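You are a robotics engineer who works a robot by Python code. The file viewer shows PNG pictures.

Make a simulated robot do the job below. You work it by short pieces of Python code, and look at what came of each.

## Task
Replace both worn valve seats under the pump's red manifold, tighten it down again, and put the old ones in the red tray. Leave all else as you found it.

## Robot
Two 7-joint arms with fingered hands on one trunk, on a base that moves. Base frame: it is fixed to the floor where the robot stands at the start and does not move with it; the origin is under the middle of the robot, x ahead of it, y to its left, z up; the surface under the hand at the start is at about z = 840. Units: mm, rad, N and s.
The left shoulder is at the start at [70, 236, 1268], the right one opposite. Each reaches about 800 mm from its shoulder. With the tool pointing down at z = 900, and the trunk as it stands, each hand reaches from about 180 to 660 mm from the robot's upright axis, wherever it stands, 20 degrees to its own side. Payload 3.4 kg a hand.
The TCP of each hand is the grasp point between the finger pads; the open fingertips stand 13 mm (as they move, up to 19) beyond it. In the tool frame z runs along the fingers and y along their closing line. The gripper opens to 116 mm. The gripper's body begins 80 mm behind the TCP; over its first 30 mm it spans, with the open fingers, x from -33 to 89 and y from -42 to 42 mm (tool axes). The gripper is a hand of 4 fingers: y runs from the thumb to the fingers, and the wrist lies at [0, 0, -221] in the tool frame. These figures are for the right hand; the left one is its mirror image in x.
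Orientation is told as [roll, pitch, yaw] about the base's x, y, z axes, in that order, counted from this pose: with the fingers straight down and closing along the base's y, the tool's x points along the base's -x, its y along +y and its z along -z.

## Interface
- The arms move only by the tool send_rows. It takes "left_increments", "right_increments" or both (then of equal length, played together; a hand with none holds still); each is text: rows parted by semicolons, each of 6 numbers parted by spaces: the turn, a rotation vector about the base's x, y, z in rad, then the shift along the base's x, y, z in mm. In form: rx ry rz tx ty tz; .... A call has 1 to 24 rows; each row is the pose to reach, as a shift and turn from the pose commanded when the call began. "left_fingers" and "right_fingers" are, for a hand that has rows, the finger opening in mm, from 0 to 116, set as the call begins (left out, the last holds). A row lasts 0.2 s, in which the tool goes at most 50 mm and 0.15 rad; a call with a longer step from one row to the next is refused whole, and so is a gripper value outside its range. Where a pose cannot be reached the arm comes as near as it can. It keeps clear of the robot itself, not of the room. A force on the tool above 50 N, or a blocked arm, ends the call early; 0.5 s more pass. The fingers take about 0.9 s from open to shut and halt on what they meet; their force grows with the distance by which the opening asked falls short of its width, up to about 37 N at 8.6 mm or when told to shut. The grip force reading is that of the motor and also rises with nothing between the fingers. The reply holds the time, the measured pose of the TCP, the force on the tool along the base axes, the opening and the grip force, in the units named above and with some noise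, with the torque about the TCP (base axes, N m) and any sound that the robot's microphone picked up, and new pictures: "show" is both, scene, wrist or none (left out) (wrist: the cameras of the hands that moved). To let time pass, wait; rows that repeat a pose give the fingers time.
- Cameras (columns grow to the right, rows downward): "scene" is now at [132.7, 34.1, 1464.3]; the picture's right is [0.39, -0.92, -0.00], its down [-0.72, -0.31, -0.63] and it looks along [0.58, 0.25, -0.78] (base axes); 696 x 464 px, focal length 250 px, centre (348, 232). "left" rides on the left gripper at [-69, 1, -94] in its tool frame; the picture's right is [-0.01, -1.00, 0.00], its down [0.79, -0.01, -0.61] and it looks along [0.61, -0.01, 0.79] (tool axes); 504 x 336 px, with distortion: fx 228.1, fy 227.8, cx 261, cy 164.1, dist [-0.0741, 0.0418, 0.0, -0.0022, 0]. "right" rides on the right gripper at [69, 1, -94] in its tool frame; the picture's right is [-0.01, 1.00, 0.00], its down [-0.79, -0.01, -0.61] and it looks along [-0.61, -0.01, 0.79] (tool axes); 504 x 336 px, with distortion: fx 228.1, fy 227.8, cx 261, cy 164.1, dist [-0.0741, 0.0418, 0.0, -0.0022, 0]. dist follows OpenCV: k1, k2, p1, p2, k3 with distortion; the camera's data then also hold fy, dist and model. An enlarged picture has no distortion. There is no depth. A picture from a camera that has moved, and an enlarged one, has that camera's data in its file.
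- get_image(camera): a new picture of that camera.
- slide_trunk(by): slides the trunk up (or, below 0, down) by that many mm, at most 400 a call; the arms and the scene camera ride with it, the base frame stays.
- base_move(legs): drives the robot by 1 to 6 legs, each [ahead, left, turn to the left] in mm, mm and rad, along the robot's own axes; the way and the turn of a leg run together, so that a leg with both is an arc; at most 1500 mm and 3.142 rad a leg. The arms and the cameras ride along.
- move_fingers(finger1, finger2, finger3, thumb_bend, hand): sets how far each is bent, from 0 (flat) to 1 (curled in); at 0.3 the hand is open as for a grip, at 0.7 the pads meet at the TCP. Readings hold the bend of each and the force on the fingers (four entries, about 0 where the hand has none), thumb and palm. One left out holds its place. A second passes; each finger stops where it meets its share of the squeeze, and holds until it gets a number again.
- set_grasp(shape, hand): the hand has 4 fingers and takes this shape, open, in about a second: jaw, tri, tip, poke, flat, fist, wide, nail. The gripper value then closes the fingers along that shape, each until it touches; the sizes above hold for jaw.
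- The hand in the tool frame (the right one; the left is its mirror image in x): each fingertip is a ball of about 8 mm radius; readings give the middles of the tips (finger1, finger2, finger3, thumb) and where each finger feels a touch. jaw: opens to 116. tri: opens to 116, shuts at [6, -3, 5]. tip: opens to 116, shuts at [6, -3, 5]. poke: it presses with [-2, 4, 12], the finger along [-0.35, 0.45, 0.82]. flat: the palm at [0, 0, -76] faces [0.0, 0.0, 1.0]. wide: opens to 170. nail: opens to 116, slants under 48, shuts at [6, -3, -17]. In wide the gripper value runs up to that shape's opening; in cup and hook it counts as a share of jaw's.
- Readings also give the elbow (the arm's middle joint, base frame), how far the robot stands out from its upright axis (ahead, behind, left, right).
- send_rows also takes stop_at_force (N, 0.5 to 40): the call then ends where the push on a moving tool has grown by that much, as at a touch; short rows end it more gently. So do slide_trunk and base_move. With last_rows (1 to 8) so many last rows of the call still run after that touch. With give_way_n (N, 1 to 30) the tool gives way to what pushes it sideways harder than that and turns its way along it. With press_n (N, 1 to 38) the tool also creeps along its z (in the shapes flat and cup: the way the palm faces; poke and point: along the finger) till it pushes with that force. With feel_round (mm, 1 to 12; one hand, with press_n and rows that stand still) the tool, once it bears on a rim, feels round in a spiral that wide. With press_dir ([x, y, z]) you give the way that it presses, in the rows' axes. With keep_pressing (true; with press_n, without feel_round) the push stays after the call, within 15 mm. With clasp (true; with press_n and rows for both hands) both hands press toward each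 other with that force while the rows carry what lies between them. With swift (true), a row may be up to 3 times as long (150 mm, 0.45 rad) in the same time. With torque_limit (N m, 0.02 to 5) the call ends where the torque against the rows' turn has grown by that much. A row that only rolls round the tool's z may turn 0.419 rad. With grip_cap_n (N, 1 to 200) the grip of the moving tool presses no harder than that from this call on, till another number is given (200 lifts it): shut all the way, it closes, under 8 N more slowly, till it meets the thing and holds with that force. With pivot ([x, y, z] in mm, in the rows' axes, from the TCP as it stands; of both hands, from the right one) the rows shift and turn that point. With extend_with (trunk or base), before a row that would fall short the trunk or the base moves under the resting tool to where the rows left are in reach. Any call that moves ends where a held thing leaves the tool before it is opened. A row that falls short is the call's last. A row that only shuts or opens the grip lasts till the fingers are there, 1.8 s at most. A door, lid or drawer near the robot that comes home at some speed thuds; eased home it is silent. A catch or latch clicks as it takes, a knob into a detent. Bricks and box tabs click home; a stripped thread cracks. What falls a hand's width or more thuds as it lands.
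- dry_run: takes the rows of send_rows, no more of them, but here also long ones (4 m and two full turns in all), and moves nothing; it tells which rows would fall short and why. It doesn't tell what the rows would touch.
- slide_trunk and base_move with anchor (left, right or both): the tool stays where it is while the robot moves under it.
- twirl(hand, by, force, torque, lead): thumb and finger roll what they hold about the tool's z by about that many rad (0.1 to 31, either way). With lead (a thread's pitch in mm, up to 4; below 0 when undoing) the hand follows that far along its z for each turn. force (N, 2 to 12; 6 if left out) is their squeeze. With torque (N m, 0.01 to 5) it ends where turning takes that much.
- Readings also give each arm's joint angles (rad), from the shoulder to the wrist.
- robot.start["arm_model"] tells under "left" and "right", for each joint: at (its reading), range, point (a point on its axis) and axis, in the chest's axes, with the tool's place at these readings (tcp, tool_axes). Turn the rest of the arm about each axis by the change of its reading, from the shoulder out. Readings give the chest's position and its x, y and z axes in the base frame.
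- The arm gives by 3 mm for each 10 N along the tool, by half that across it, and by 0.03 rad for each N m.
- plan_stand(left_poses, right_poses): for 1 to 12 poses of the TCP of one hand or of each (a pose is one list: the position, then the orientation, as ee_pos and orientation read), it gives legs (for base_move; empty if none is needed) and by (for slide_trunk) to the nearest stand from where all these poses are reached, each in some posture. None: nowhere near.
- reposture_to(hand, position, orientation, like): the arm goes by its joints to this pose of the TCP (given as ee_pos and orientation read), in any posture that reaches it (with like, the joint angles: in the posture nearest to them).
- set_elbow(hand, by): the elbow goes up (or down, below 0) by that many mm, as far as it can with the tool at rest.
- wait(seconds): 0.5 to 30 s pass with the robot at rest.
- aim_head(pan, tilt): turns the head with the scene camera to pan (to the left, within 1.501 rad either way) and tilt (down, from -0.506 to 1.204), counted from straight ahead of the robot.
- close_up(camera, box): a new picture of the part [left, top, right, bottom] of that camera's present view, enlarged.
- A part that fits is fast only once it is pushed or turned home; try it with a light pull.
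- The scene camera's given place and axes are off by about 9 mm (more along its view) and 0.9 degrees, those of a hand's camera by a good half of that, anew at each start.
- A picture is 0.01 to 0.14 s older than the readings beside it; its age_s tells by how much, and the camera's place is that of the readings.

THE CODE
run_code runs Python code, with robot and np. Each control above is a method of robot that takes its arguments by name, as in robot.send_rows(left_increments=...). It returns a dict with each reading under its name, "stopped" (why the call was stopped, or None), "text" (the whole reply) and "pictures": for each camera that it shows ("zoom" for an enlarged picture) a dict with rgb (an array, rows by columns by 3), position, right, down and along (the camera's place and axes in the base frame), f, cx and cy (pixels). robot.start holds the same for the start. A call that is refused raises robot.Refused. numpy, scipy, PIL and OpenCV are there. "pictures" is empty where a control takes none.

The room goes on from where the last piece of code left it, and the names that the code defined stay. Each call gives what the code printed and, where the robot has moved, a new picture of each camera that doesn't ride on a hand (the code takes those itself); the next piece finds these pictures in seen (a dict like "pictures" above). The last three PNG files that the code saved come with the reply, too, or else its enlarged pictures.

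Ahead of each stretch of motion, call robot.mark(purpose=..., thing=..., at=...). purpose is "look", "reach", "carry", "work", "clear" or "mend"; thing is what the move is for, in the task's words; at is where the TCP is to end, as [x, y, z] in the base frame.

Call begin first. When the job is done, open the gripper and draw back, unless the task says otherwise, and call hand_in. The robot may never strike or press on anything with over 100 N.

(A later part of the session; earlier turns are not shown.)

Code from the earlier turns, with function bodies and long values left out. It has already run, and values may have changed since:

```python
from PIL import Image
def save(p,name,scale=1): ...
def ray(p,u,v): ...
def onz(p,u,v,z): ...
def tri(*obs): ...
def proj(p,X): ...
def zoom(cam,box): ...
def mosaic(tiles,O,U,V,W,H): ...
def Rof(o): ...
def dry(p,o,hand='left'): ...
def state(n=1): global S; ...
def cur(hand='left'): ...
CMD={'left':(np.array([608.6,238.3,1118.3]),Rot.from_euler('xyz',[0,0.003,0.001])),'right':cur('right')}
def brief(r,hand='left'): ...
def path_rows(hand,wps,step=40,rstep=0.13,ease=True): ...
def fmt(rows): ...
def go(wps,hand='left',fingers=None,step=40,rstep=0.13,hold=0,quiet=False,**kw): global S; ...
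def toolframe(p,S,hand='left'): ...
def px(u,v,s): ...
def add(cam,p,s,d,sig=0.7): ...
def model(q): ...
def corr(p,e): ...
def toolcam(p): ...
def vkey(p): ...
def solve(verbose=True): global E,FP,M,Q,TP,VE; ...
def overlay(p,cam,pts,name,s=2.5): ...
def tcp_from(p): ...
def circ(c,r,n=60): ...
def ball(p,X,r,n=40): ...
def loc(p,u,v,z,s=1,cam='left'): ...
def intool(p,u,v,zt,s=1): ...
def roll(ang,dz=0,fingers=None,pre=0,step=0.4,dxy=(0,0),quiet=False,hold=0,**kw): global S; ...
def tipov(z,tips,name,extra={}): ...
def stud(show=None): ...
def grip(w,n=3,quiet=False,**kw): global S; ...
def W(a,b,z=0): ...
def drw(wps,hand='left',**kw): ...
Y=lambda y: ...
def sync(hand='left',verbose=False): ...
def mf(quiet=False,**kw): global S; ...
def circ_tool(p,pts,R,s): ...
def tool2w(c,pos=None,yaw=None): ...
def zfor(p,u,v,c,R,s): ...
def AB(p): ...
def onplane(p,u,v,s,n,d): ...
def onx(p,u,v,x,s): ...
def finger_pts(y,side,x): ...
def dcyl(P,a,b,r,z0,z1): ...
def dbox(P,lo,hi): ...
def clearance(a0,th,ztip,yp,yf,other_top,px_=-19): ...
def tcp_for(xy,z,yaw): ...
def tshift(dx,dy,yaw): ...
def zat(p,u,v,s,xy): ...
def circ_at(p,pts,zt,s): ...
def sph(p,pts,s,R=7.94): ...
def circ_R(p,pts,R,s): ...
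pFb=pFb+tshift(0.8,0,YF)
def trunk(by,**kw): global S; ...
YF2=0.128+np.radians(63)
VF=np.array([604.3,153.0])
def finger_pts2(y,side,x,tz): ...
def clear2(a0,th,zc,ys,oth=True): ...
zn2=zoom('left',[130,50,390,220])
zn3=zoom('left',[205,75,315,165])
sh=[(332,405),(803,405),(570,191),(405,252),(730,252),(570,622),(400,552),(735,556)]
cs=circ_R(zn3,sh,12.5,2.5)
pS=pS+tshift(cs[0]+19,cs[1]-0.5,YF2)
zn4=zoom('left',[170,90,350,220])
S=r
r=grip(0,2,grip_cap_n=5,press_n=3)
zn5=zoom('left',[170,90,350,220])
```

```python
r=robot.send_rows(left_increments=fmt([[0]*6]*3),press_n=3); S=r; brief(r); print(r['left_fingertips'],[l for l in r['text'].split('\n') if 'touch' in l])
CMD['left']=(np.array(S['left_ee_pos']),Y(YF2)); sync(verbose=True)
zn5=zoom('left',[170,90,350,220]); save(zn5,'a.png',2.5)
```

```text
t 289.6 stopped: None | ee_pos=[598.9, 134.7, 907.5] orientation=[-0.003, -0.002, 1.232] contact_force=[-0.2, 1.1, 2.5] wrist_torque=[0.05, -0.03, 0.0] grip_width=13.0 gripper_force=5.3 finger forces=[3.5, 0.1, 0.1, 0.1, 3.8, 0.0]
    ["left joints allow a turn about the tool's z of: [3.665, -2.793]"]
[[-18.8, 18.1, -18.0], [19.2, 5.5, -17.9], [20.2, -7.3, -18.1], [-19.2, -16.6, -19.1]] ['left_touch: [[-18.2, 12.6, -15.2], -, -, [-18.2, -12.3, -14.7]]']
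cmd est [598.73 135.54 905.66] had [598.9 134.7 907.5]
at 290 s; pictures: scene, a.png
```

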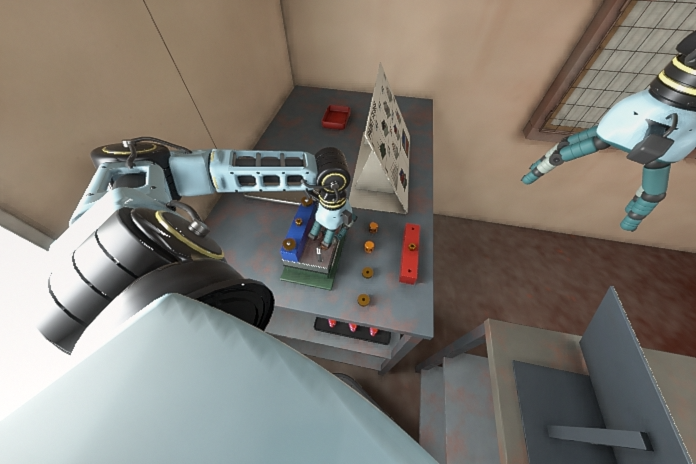

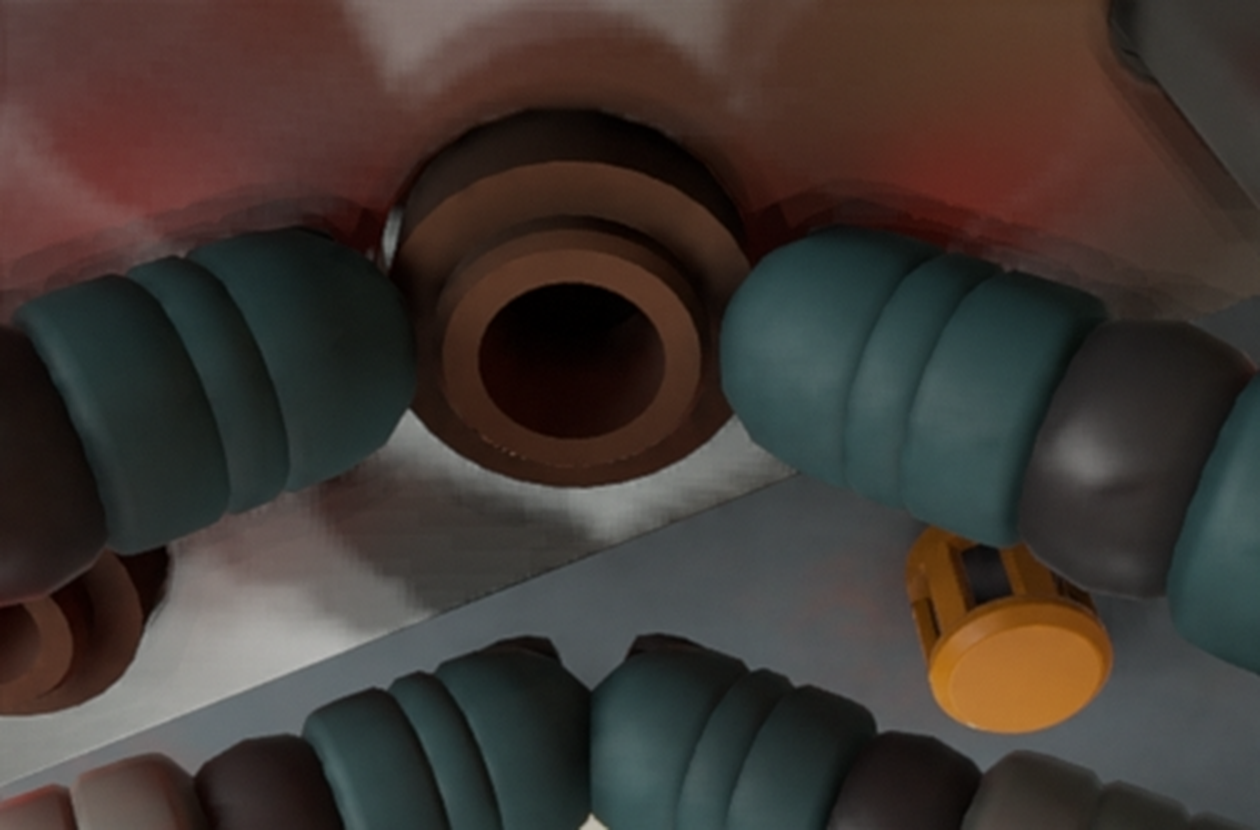

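```python
p0=CMD['left'][0].copy()
r=go([(p0+[0,0,10],None,5)],hold=1); print(r['left_fingertips'],[l for l in r['text'].split('\n') if 'touch' in l])
zn6=zoom('left',[170,90,350,220]); save(zn6,'a.png',2.5)
```

```text
t 290.8 stopped: stopped in row 3 (left hand): the held thing left the tool; the commanded pose is now the measured one | ee_pos=[599.2, 136.6, 915.7] orientation=[-0.003, -0.002, 1.232] contact_force=[0.6, 0.9, 3.5] wrist_torque=[0.05, -0.01, -0.01] grip_width=2.1 gripper_force=3.2 finger forces=[3.0, 0.0, 0.0, 0.0, 3.3, 0.0]
    ["left joints allow a turn about the tool's z of: [3.665, -2.793]", 'stopped in row 3 (left hand): the held thing left the tool; the commanded pose is now the measured one']
[[-18.9, 12.1, -16.4], [19.0, 5.5, -16.4], [19.0, -6.7, -16.2], [-18.6, -11.2, -16.7]] ['left_touch: [[-18.6, 9.7, -9.0], -, -, [-17.7, -7.9, -8.9]]']
at 291 s; pictures: scene, a.png
```

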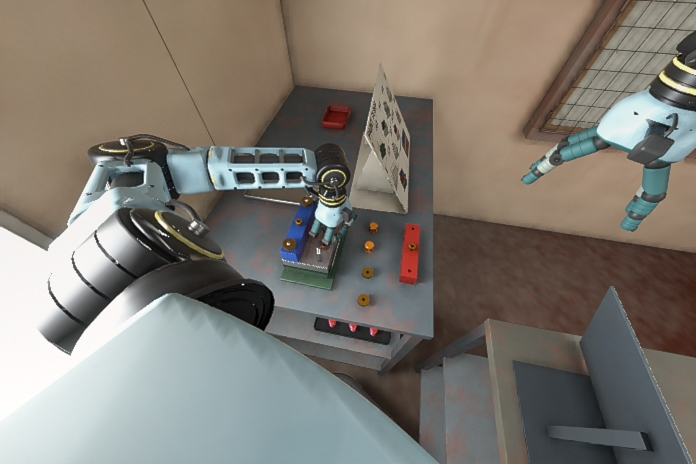

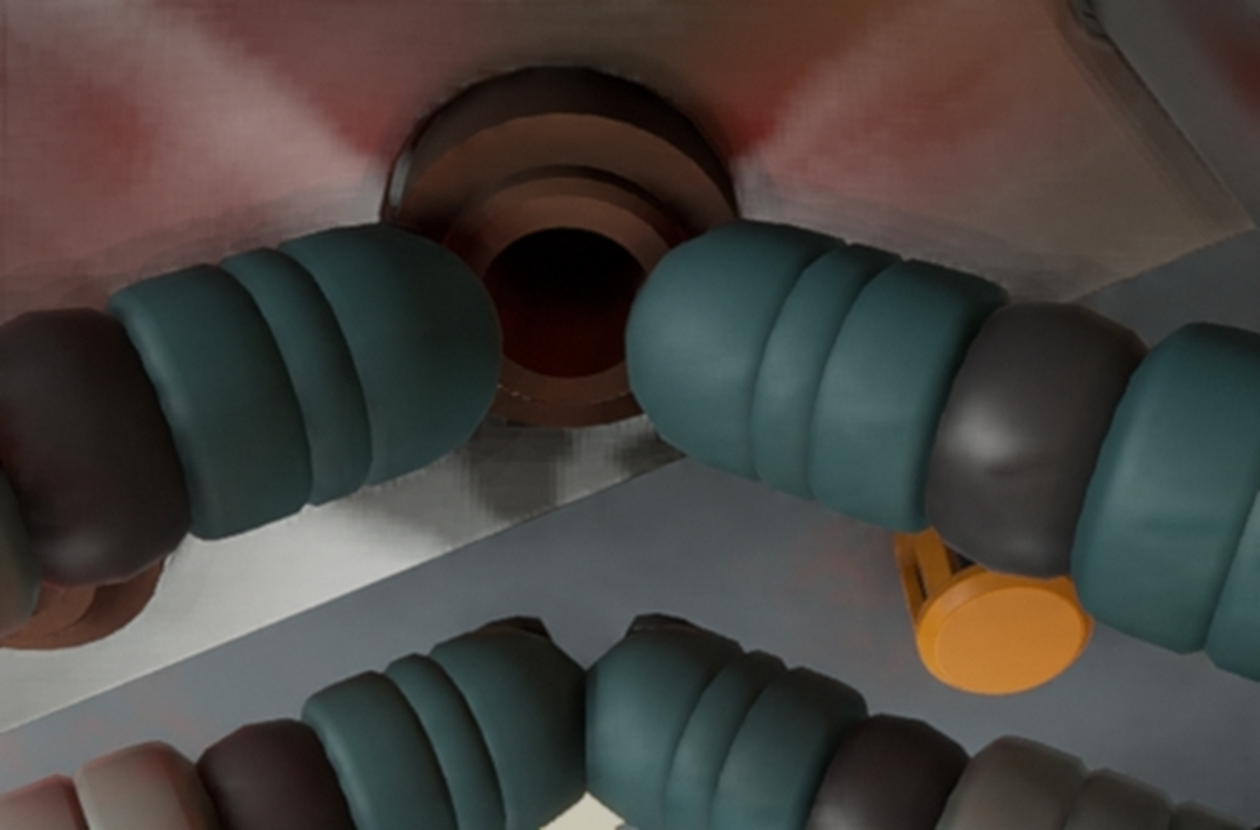

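```python
def touches(r): return [l for l in r['text'].split('\n') if 'touch' in l]
CMD['left']=(CMD['left'][0],Y(YF2)); sync(verbose=True)
robot.mark(purpose='mend',thing='far worn valve seat',at=(pS+[0,0,907]).round().tolist())
pS=pS+tshift(-0.3,0,YF2)
r=go([(pS+[0,0,917],)],fingers=30,hold=2); print(r['left_fingertips'])
r=go([(pS+[0,0,909.5],None,4),(pS+[0,0,906.3],None,1.1)],hold=1); print(r['left_fingertips'],touches(r))
zn7=zoom('left',[170,90,350,220]); save(zn7,'a.png',2.5)
```

```text
cmd est [598.72 135.46 914.26] had [599.2 136.6 915.7]
t 291.9 stopped: None | ee_pos=[597.9, 135.1, 917.6] orientation=[-0.003, -0.002, 1.232] contact_force=[-0.7, 0.7, 0.6] wrist_torque=[0.01, -0.02, 0.02] grip_width=29.3 gripper_force=0.1 finger forces=[0.0, 0.0, 0.0, 0.0, 0.0, 0.1]
    ["left joints allow a turn about the tool's z of: [3.665, -2.793]"]
[[-19.4, 23.4, -17.4], [19.1, 23.4, -17.1], [18.6, -22.3, -17.7], [-18.7, -23.1, -16.7]]
t 293.6 stopped: None | ee_pos=[599.6, 135.6, 907.3] orientation=[-0.003, -0.002, 1.232] contact_force=[-1.0, -1.4, 4.4] wrist_torque=[0.05, 0.06, 0.02] grip_width=30.0 gripper_force=0.0 finger forces=[1.5, 1.9, 0.1, 0.1, 0.9, 0.0]
    ["left joints allow a turn about the tool's z of: [3.665, -2.793]"]
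[[-19.6, 23.4, -17.5], [19.0, 23.1, -18.2], [18.6, -22.3, -17.7], [-19.2, -22.4, -18.0]] ['left_touch: [[-18.1, 21.3, -8.2], [16.2, 21.2, -8.7], -, [-17.9, -21.4, -7.4]]']
at 294 s; pictures: scene, a.png
```

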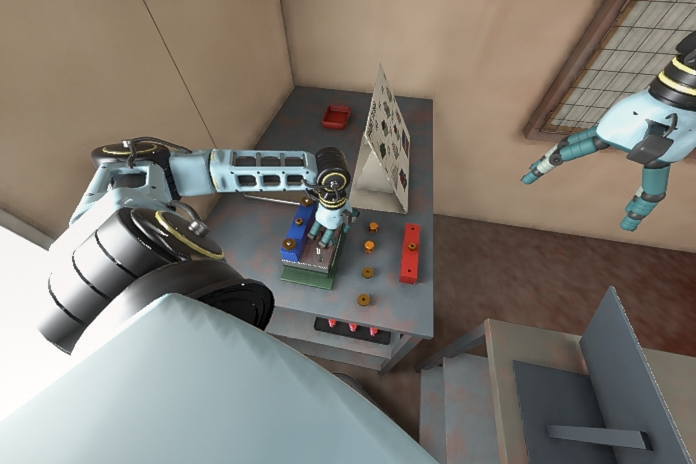

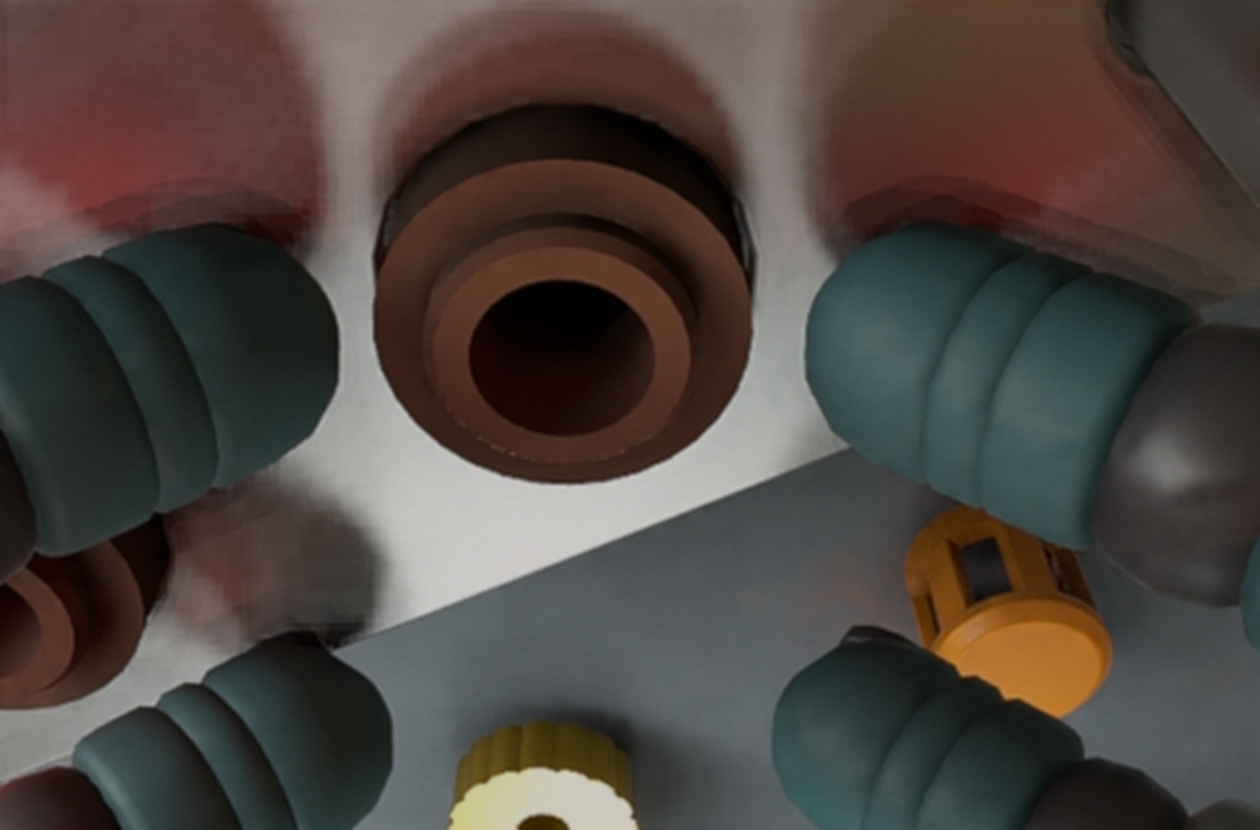

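```python
r=grip(0,3,grip_cap_n=2)
zn8=zoom('left',[170,90,350,220]); save(zn8,'a.png',2.5)
```

```text
t 294.8 stopped: None | ee_pos=[599.9, 135.7, 906.8] orientation=[-0.003, -0.004, 1.232] contact_force=[-0.4, -0.6, 3.4] wrist_torque=[0.05, 0.01, -0.02] grip_width=16.5 gripper_force=0.0 finger forces=[3.0, 0.0, 0.0, 0.0, 0.8, 0.1]
    ["left joints allow a turn about the tool's z of: [3.665, -2.793]"]
    [[-19.4, 18.8, -17.2], [18.9, 11.5, -17.7], [19.5, -9.0, -18.6], [-19.0, -19.3, -18.2]] ['left_touch: [[-17.2, 15.9, -10.9], -, -, [-17.1, -14.7, -11.2]]']
at 295 s; pictures: scene, a.png
```

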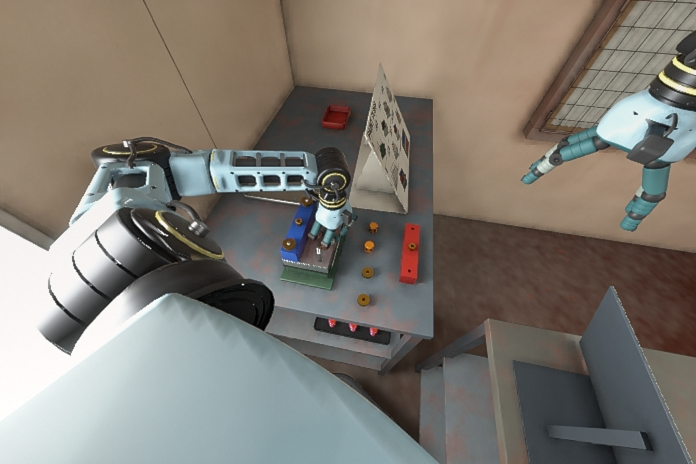

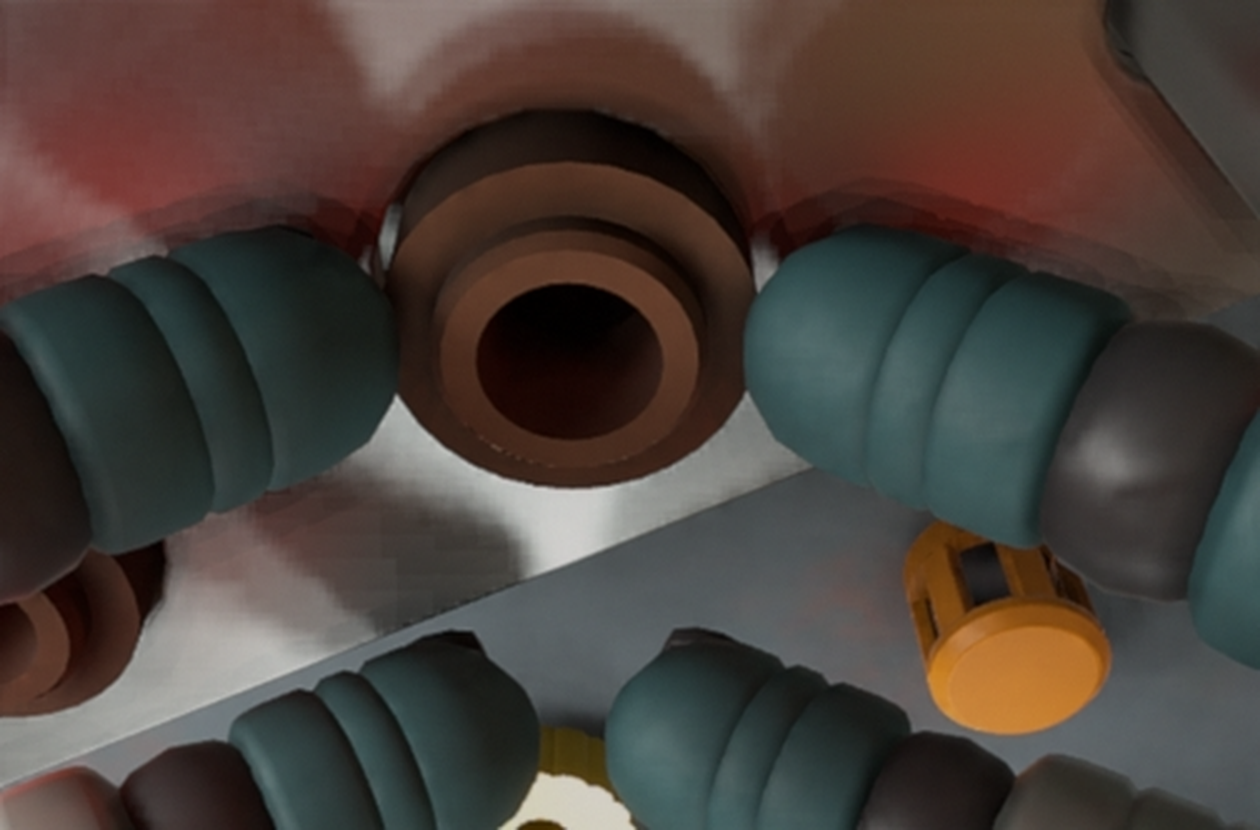

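```python
p0=CMD['left'][0].copy()
r=go([(p0+[0,0,2],None,1),(p0+[0,0,12],None,5)],hold=1); print(r['left_fingertips'],touches(r))
zn9=zoom('left',[170,90,350,220]); save(zn9,'a.png',2.5)
```

```text
t 296.4 stopped: None | ee_pos=[597.7, 134.2, 918.0] orientation=[-0.003, -0.002, 1.232] contact_force=[-0.4, -0.1, 0.1] wrist_torque=[-0.03, -0.03, -0.02] grip_width=4.6 gripper_force=0.1 finger forces=[0.0, 0.0, 0.1, 0.1, 0.0, 0.0]
    ["left joints allow a turn about the tool's z of: [3.665, -2.618]"]
[[-18.1, 12.1, -18.2], [18.7, 7.6, -16.6], [18.6, -5.5, -16.8], [-18.9, -13.0, -18.1]] []
at 296 s; pictures: scene, a.png
```

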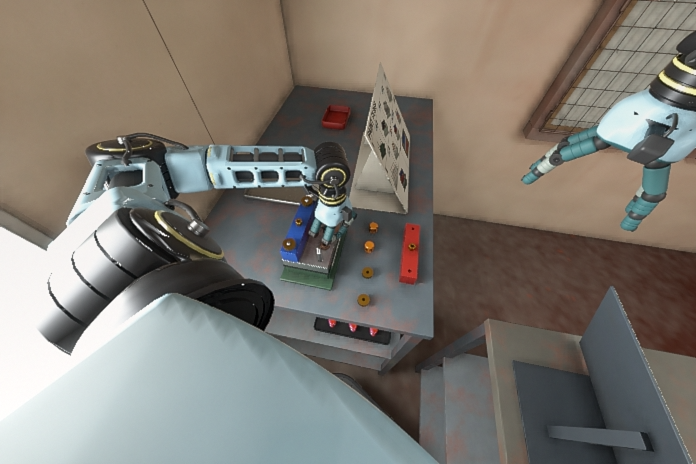

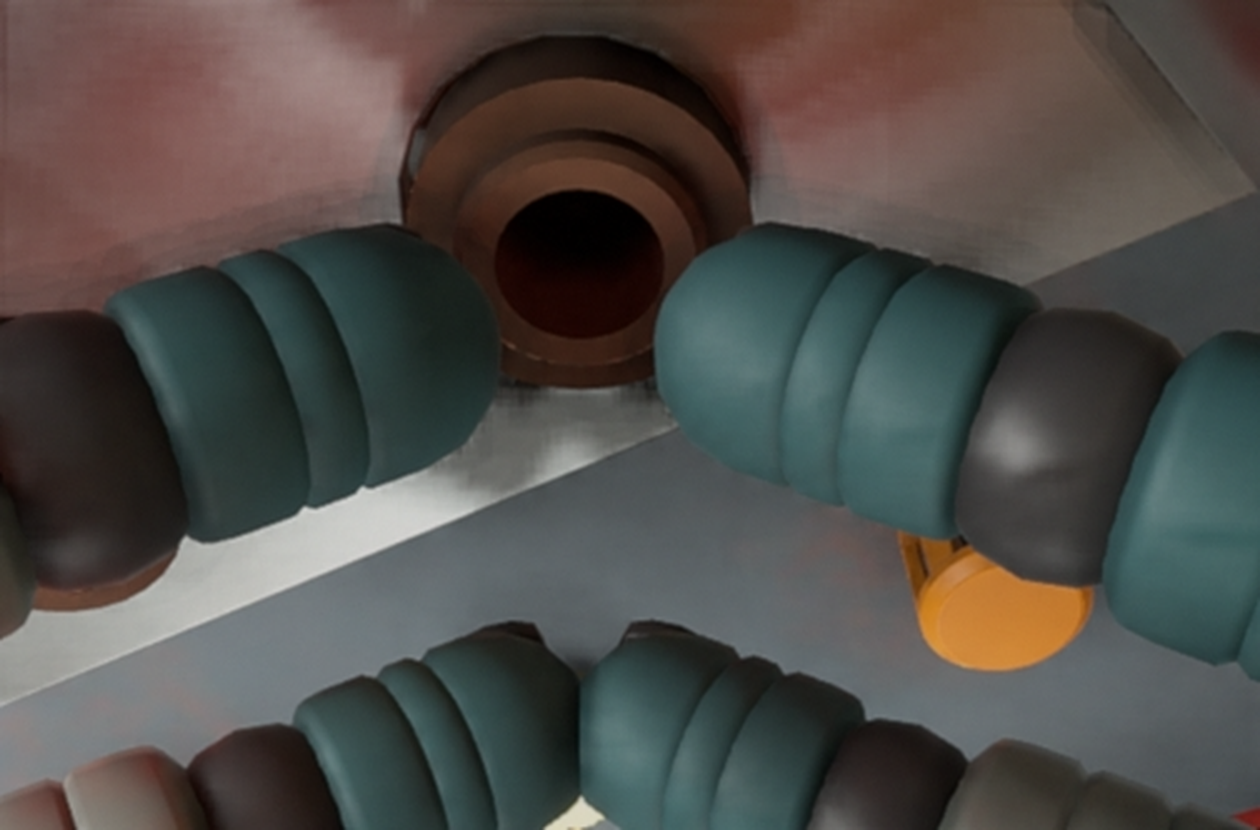

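```python
r=go([(pS+[0,0,918],)],fingers=29,hold=2,quiet=True)
r=go([(pS+[0,0,909.5],None,5),(pS+[0,0,905.3],None,1.4)]); print(r['left_fingertips'],touches(r))
r=grip(0,5,grip_cap_n=3)
zx=[zoom('left',[215,105,305,195])]
r=robot.wait(seconds=0.5); S=r; brief(r); print(r['left_fingertips'],touches(r))
zx.append(zoom('left',[215,105,305,195]))
Image.fromarray(np.hstack([z['rgb'] for z in zx])).resize((2016,664),Image.LANCZOS).save('a.png')
```

```text
t 299.2 stopped: None | ee_pos=[598.2, 133.6, 907.6] orientation=[-0.003, -0.002, 1.23] contact_force=[-0.5, 0.6, 6.6] wrist_torque=[0.08, 0.03, -0.04] grip_width=28.4 gripper_force=0.0 finger forces=[1.9, 2.8, 0.0, 0.0, 2.0, 0.0]
    ["left joints allow a turn about the tool's z of: [3.665, -2.793]"]
[[-19.2, 21.8, -18.4], [18.7, 21.5, -17.9], [18.6, -21.1, -17.2], [-19.7, -22.3, -18.6]] ['left_touch: [[-18.5, 20.1, -9.0], [14.9, 19.8, -9.4], -, [-17.7, -20.9, -7.9]]']
t 300.8 stopped: None | ee_pos=[599.5, 134.9, 906.6] orientation=[-0.005, -0.005, 1.231] contact_force=[-0.5, 0.5, 4.5] wrist_torque=[0.08, -0.03, 0.0] grip_width=13.8 gripper_force=2.7 finger forces=[3.2, 0.1, 0.0, 0.2, 3.9, 0.1]
    ["left joints allow a turn about the tool's z of: [3.665, -2.793]"]
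    [[-18.6, 19.8, -17.4], [19.7, 7.8, -17.9], [19.1, -7.0, -18.2], [-19.0, -16.7, -18.2]] ['left_touch: [[-18.2, 15.4, -12.0], -, -, [-17.9, -14.1, -11.8]]']
t 301.3 stopped: None | ee_pos=[599.5, 134.9, 906.7] orientation=[-0.005, -0.005, 1.231] contact_force=[0.3, -0.6, 4.7] wrist_torque=[0.12, -0.01, 0.01] grip_width=12.6 gripper_force=3.0 finger forces=[4.5, 0.0, 0.1, 0.1, 4.8, 0.0]
[[-19.6, 18.5, -18.3], [19.7, 7.8, -17.9], [19.3, -6.0, -18.1], [-19.0, -16.7, -18.2]] ['left_touch: [[-17.3, 13.8, -12.7], -, -, [-17.9, -12.8, -12.6]]']
at 301 s; pictures: scene
```

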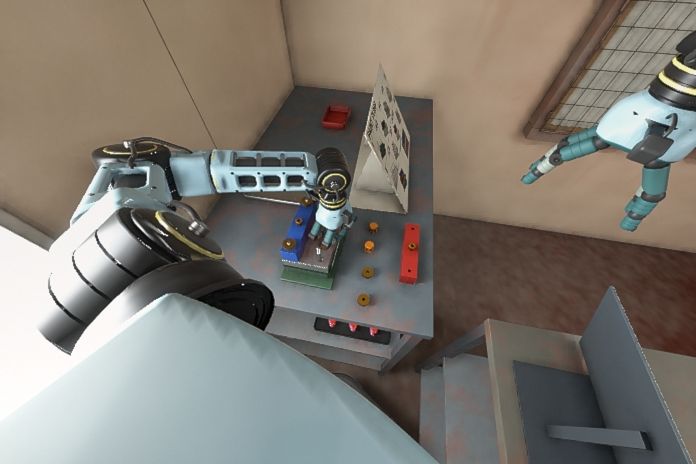

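```python
zx=zx[-1:]
for i,dz in enumerate((1.2,1.2,1.5)):
    r=go([(CMD['left'][0]+[0,0,dz],)]); print('   ',r['left_fingertips'],touches(r))
    zx.append(zoom('left',[215,105,305,195]))
    if r['stopped']: break
while len(zx)<4: zx.append(zx[-1])
im=np.vstack([np.hstack([z['rgb'] for z in zx[:2]]),np.hstack([z['rgb'] for z in zx[2:]])])
Image.fromarray((255*(im/255.)**0.7).astype(np.uint8)).resize((1512,996),Image.LANCZOS).save('b.png')
```

```text
t 301.7 stopped: None | ee_pos=[599.4, 134.8, 906.9] orientation=[-0.005, -0.005, 1.231] contact_force=[0.9, 0.4, 3.4] wrist_torque=[0.06, -0.02, -0.01] grip_width=12.6 gripper_force=3.2 finger forces=[3.1, 0.1, 0.0, 0.0, 3.9, 0.0]
    ["left joints allow a turn about the tool's z of: [3.665, -2.793]"]
    [[-19.6, 18.5, -18.3], [19.7, 7.8, -17.9], [19.3, -6.0, -18.1], [-19.0, -16.7, -18.2]] ['left_touch: [[-17.8, 13.9, -13.8], -, -, [-18.4, -11.8, -13.1]]']
t 302.3 stopped: None | ee_pos=[597.8, 134.6, 907.2] orientation=[-0.002, -0.001, 1.23] contact_force=[-0.5, -1.1, 1.1] wrist_torque=[0.0, -0.02, -0.01] grip_width=12.3 gripper_force=3.1 finger forces=[1.9, 0.1, 0.1, 0.1, 2.3, 0.1]
    ["left joints allow a turn about the tool's z of: [3.665, -2.793]"]
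    [[-18.7, 19.2, -18.7], [19.7, 7.8, -17.9], [19.3, -6.0, -18.1], [-19.0, -16.7, -18.2]] ['left_touch: [[-18.6, 12.5, -14.8], -, -, [-18.1, -11.3, -13.8]]']
t 303.0 stopped: None | ee_pos=[599.0, 136.5, 908.3] orientation=[-0.002, -0.001, 1.23] contact_force=[0.1, -0.1, 0.5] wrist_torque=[-0.01, 0.0, 0.0] grip_width=11.4 gripper_force=3.2 finger forces=[1.2, 0.0, 0.0, 0.0, 1.1, 0.1]
    ["left joints allow a turn about the tool's z of: [3.665, -2.793]"]
    [[-18.4, 18.5, -18.2], [19.7, 7.8, -17.9], [19.3, -6.0, -18.1], [-18.9, -15.2, -17.5]] ['left_touch: [[-19.1, 13.5, -12.8], -, -, [-17.9, -10.8, -13.4]]']
at 303 s; pictures: scene, b.png
```

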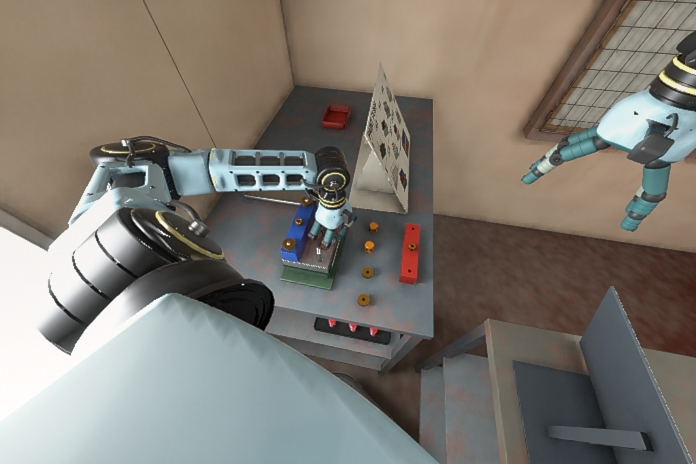

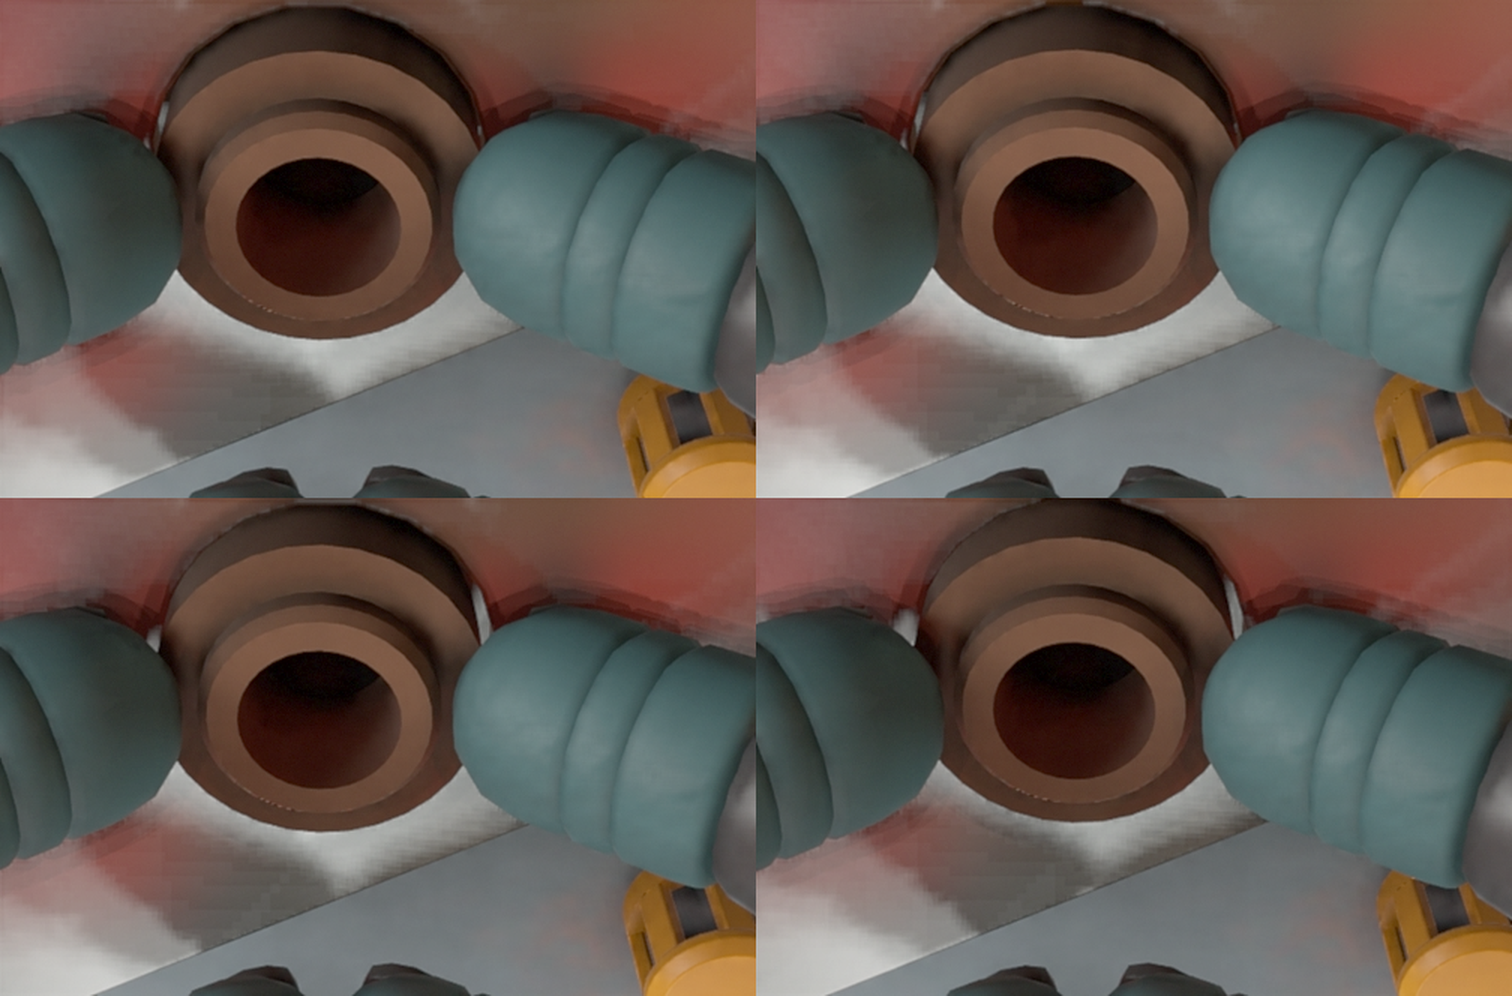

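```python
print('seat now',tool2w([-18.8,0.7,-14]))
VFs=np.array([604.6,153.2])
def wedge_tcp(xy,z,yaw=0.128,side=1): return np.array([xy[0],xy[1],z])-Rof([0,0,yaw])@np.array([0,65.7*side,0])
robot.mark(purpose='mend',thing='far worn valve seat',at=wedge_tcp(VFs,928).round().tolist())
p0=CMD['left'][0].copy()
r=go([(p0+[0,0,0.5],)],fingers=30,hold=1,grip_cap_n=200,quiet=True)
wps=[(p0*[1,1,0]+[0,0,975],None,22),(wedge_tcp(VFs,990),Y(0.128),30)]
r=go(wps)
r=robot.set_grasp(shape='jaw',hand='left'); S=r
r=go([(wedge_tcp(VFs,955),None,18)],hold=1); print(r['left_fingertips'])
zw1=zoom('left',[40,50,260,220]); save(zw1,'a.png',2.5); print(tcp_from(zw1))
zsw=zoom('scene',[300,195,370,265]); save(zsw,'b.png',2)
```

```text
seat now [604.59285677 154.44891171 922.317365  ]
t 307.1 stopped: None | ee_pos=[613.3, 87.9, 990.7] orientation=[0.0, 0.003, 0.13] contact_force=[-0.1, 0.4, 0.1] wrist_torque=[0.0, 0.02, 0.01] grip_width=30.1 gripper_force=0.1 finger forces=[0.1, 0.1, 0.0, 0.1, 0.1, 0.0]
    ["left joints allow a turn about the tool's z of: [2.618, -3.491]"]
t 308.9 stopped: None | ee_pos=[613.3, 88.6, 954.3] orientation=[-0.005, -0.001, 0.13] contact_force=[-1.2, -0.7, -1.1] wrist_torque=[0.01, 0.0, 0.0] grip_width=115.6 gripper_force=0.0 finger forces=[0.1, 0.1, 0.0, 0.0, 0.0, 0.1]
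    ["left joints allow a turn about the tool's z of: [2.618, -3.491]"]
[[-19.2, 65.0, 4.8], [18.6, 65.7, 4.9], [19.0, -66.0, 3.9], [-19.5, -65.4, 5.4]]
(array([613.2627841 ,  87.63627437, 956.28812109]), array([-0.00641306, -0.00174274,  0.12850767]))
at 309 s; pictures: scene, a.png, b.png
```

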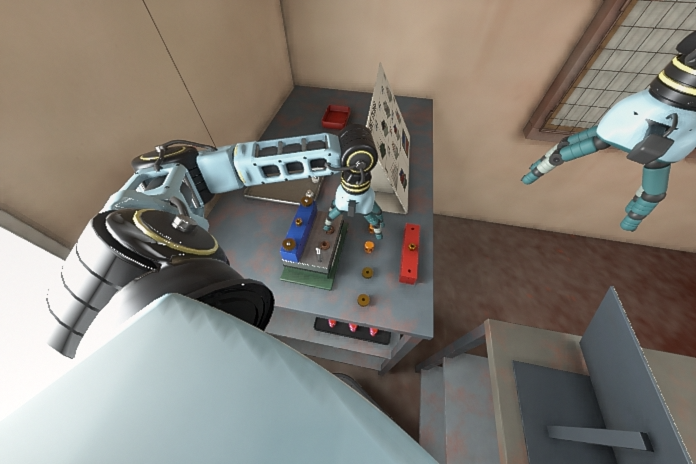

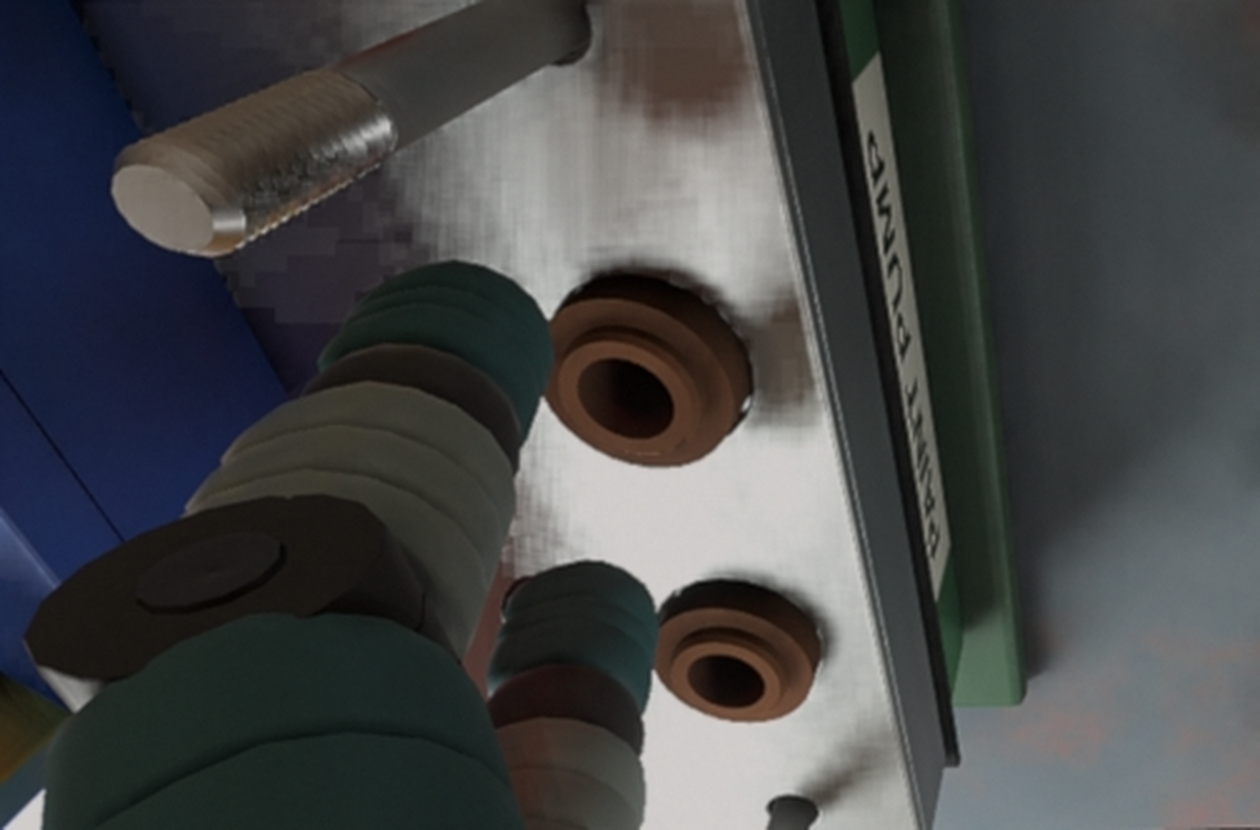

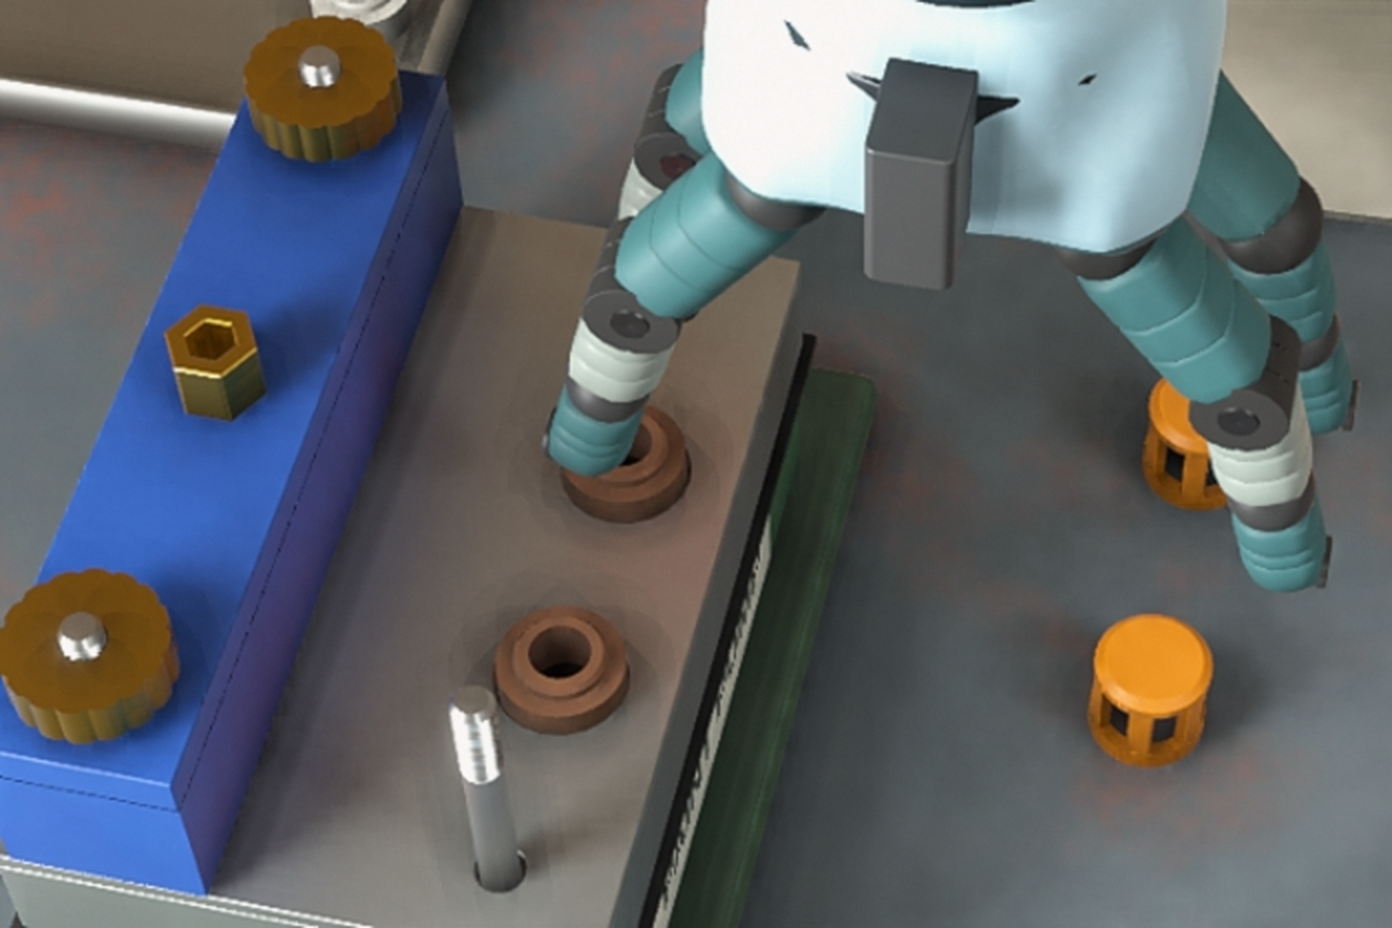

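```python
print(S['text'] if 'text' in S else S)
p=robot.get_image(camera='left')
print(p.keys())
```

```text
clock: 308.9
left_ee_pos: [613.3, 88.6, 954.3]
left_orientation: [-0.005, -0.001, 0.13]
left_contact_force: [-1.2, -0.7, -1.1]
left_wrist_torque: [0.01, 0.0, 0.0]
left_grip_width: 115.6
left_gripper_force: 0.0
left_shape: jaw
left_bend: [0.3, 0.3, 0.3, 0.28]
left_finger forces: [0.1, 0.1, 0.0, 0.0, 0.0, 0.1]
left_fingertips: [[-19.2, 65.0, 4.8], [18.6, 65.7, 4.9], [19.0, -66.0, 3.9], [-19.5, -65.4, 5.4]]
left_joint angles: [0.564, 1.143, -0.717, 2.028, -1.941, 1.627, -0.339]
left_elbow: [448.4, 348.7, 1168.4]
right_ee_pos: [609.9, -254.8, 1194.6]
right_orientation: [-0.004, 0.002, -0.396]
right_contact_force: [-0.1, -1.1, 0.9]
right_wrist_torque: [-0.02, -0.01, -0.01]
right_grip_width: 115.8
right_gripper_force: 0.0
right_shape: jaw
right_bend: [0.3, 0.3, 0.3, 0.3]
right_finger forces: [0.1, 0.0, 0.1, 0.0, 0.1, 0.0]
right_fingertips: [[18.5, 65.6, 5.2], [-19.0, 65.8, 4.9], [-19.5, -65.6, 5.5], [18.1, -65.9, 5.1]]
right_joint angles: [2.063, 0.072, -1.911, 0.991, -1.004, 1.609, 2.417]
right_elbow: [319.3, -364.7, 1388.4]
left joints allow a turn about the tool's z of: [2.618, -3.491]
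trunk travel left (down, up): [-775.0, 165.0]
robot x, y, heading: [118.0, -29.9, -0.401]
stands out: [589.0, 263.0, 554.0, 302.0]
chest position: [123.6, -32.8, 1267.0]
chest axes: [[0.9225, -0.3859, -0.0029], [0.3859, 0.9225, -0.0013], [0.0032, 0.0001, 1.0]]
head pan, tilt: [0.723, 0.951]
dict_keys(['stopped', 'text', 'taken', 'pictures'])
at 309 s; pictures: none, as the robot has not moved
```

```python
p=robot.get_image(camera='left')['pictures']['left']; save(p,'a.png',2)
save(zw1,'b.png',2.5)
s=robot.get_image(camera='scene')['pictures']['scene']; save(s,'c.png',1.5)
for n,(u,v) in dict(l=(546,375),r=(741,395),t=(625,296),b=(660,465),h=(626,398)).items():
    c=intool(zw1,u,v,954.3-922,2.5); print(n,c.round(1),tool2w(c).round(1))
```

```text
l [-0.2 78.  32.3] [603.5 165.8 921.6]
r [ 2.7 53.2 32.3] [603.8 140.8 921.7]
t [-11.4  64.4  32.3] [616.3 153.7 921.7]
b [13.9 67.1 32.3] [590.9 153.2 921.7]
h [ 3.2 68.6 32.3] [601.3 156.1 921.7]
at 309 s; pictures: a.png, b.png, c.png
```

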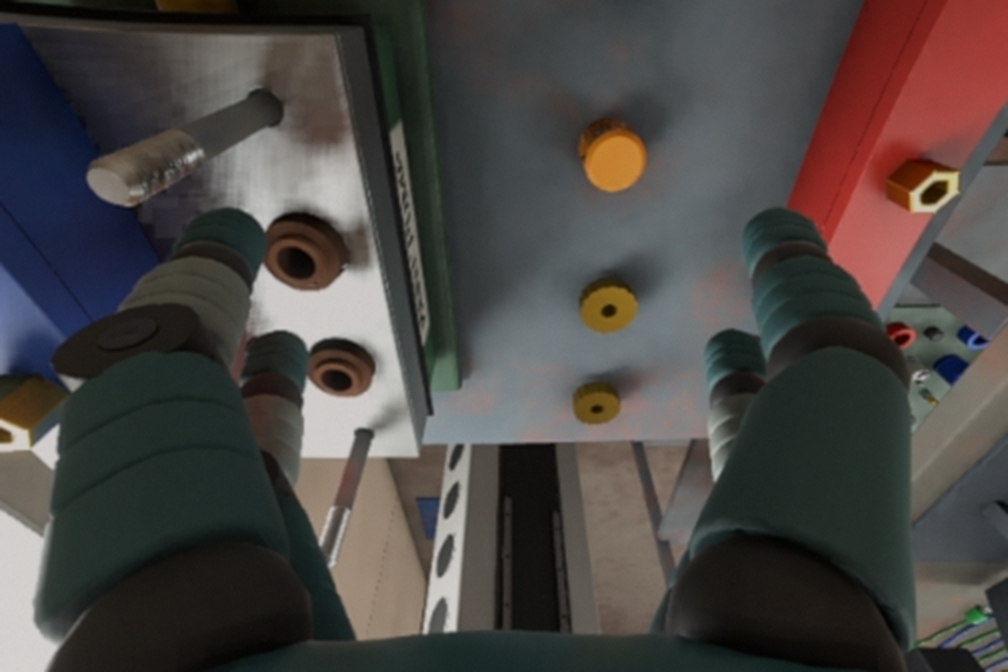

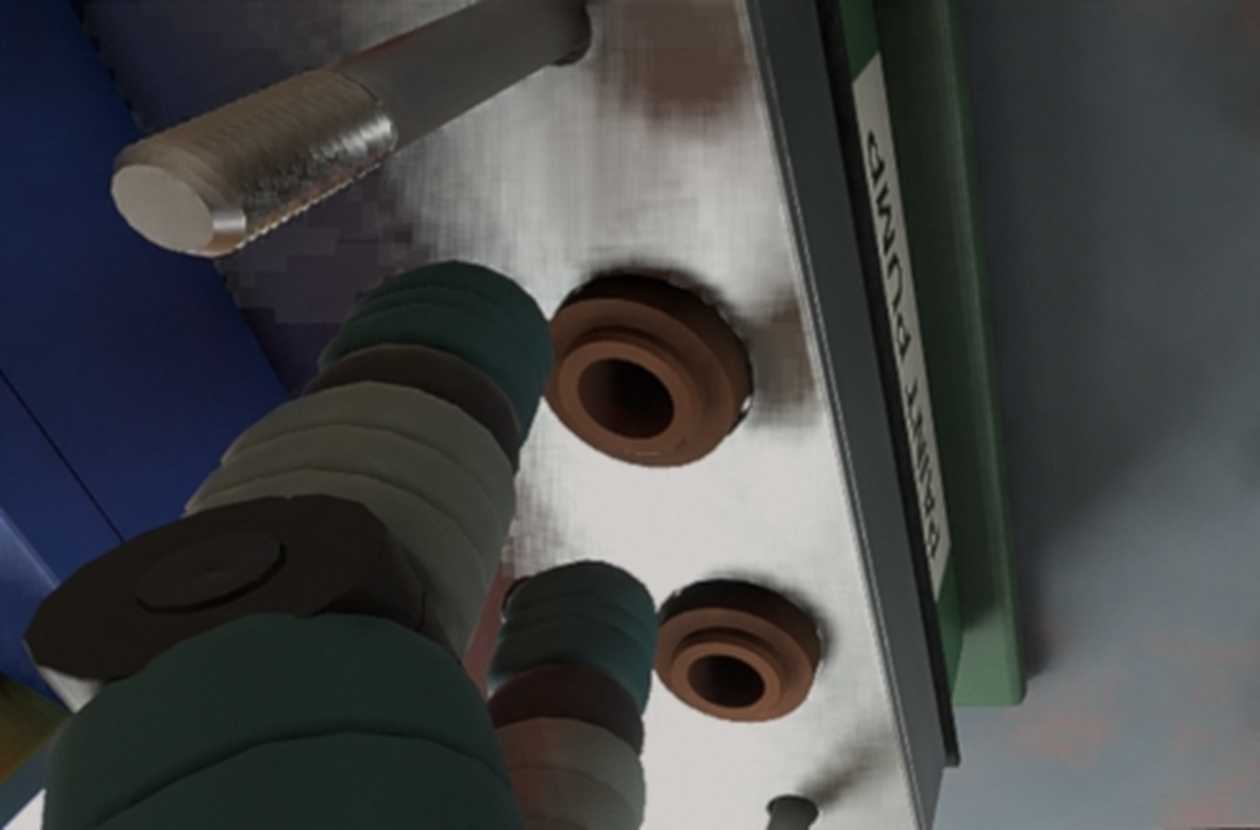

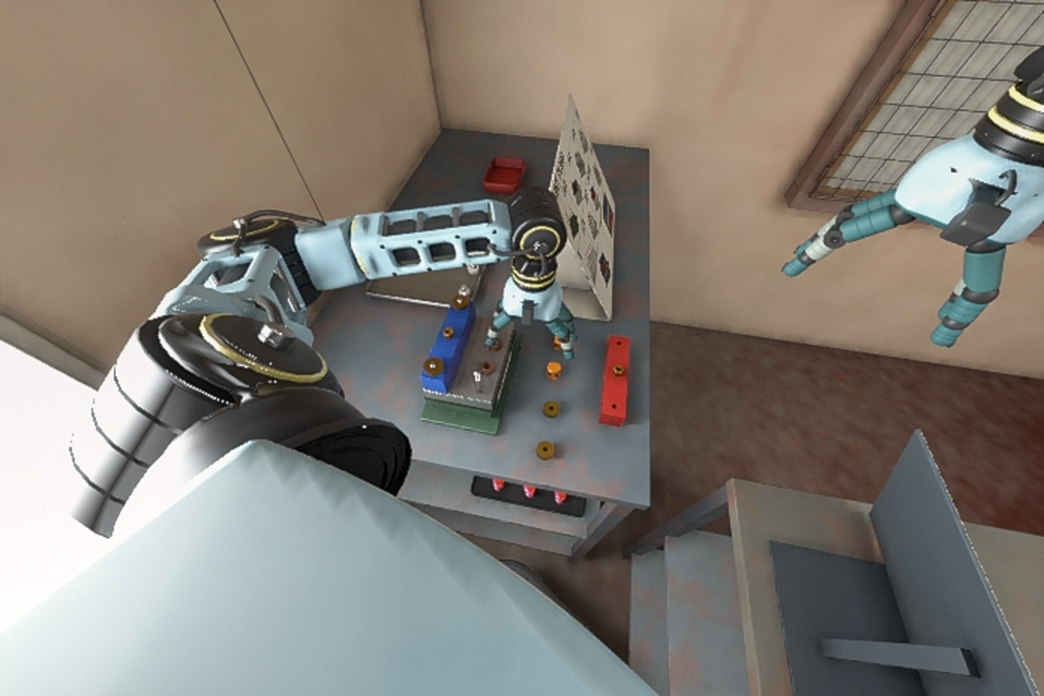

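```python
VFs=np.array([603.5,153.1])
robot.mark(purpose='reach',thing='far worn valve seat',at=wedge_tcp(VFs,927).tolist())
r=go([(wedge_tcp(VFs,938),None,10),(wedge_tcp(VFs,925),None,1.3)],hold=2,stop_at_force=12)
print(r['left_fingertips'],touches(r))
z=zoom('left',[60,40,240,220]); save(z,'a.png',2)
```

```text
t 312.2 stopped: None | ee_pos=[611.7, 87.8, 927.2] orientation=[0.004, -0.003, 0.132] contact_force=[0.2, -0.7, 4.9] wrist_torque=[0.32, 0.04, 0.04] grip_width=115.5 gripper_force=0.2 finger forces=[2.8, 4.0, 0.1, 0.0, 0.0, 0.0]
    ["left joints allow a turn about the tool's z of: [2.618, -3.665]"]
[[-18.8, 67.1, 4.1], [19.0, 66.5, 3.5], [19.0, -66.0, 3.9], [-19.5, -65.4, 5.4]] ['left_touch: [[-13.6, 65.7, 5.5], [15.9, 66.2, 7.2], -, -]']
at 312 s; pictures: scene, a.png
```

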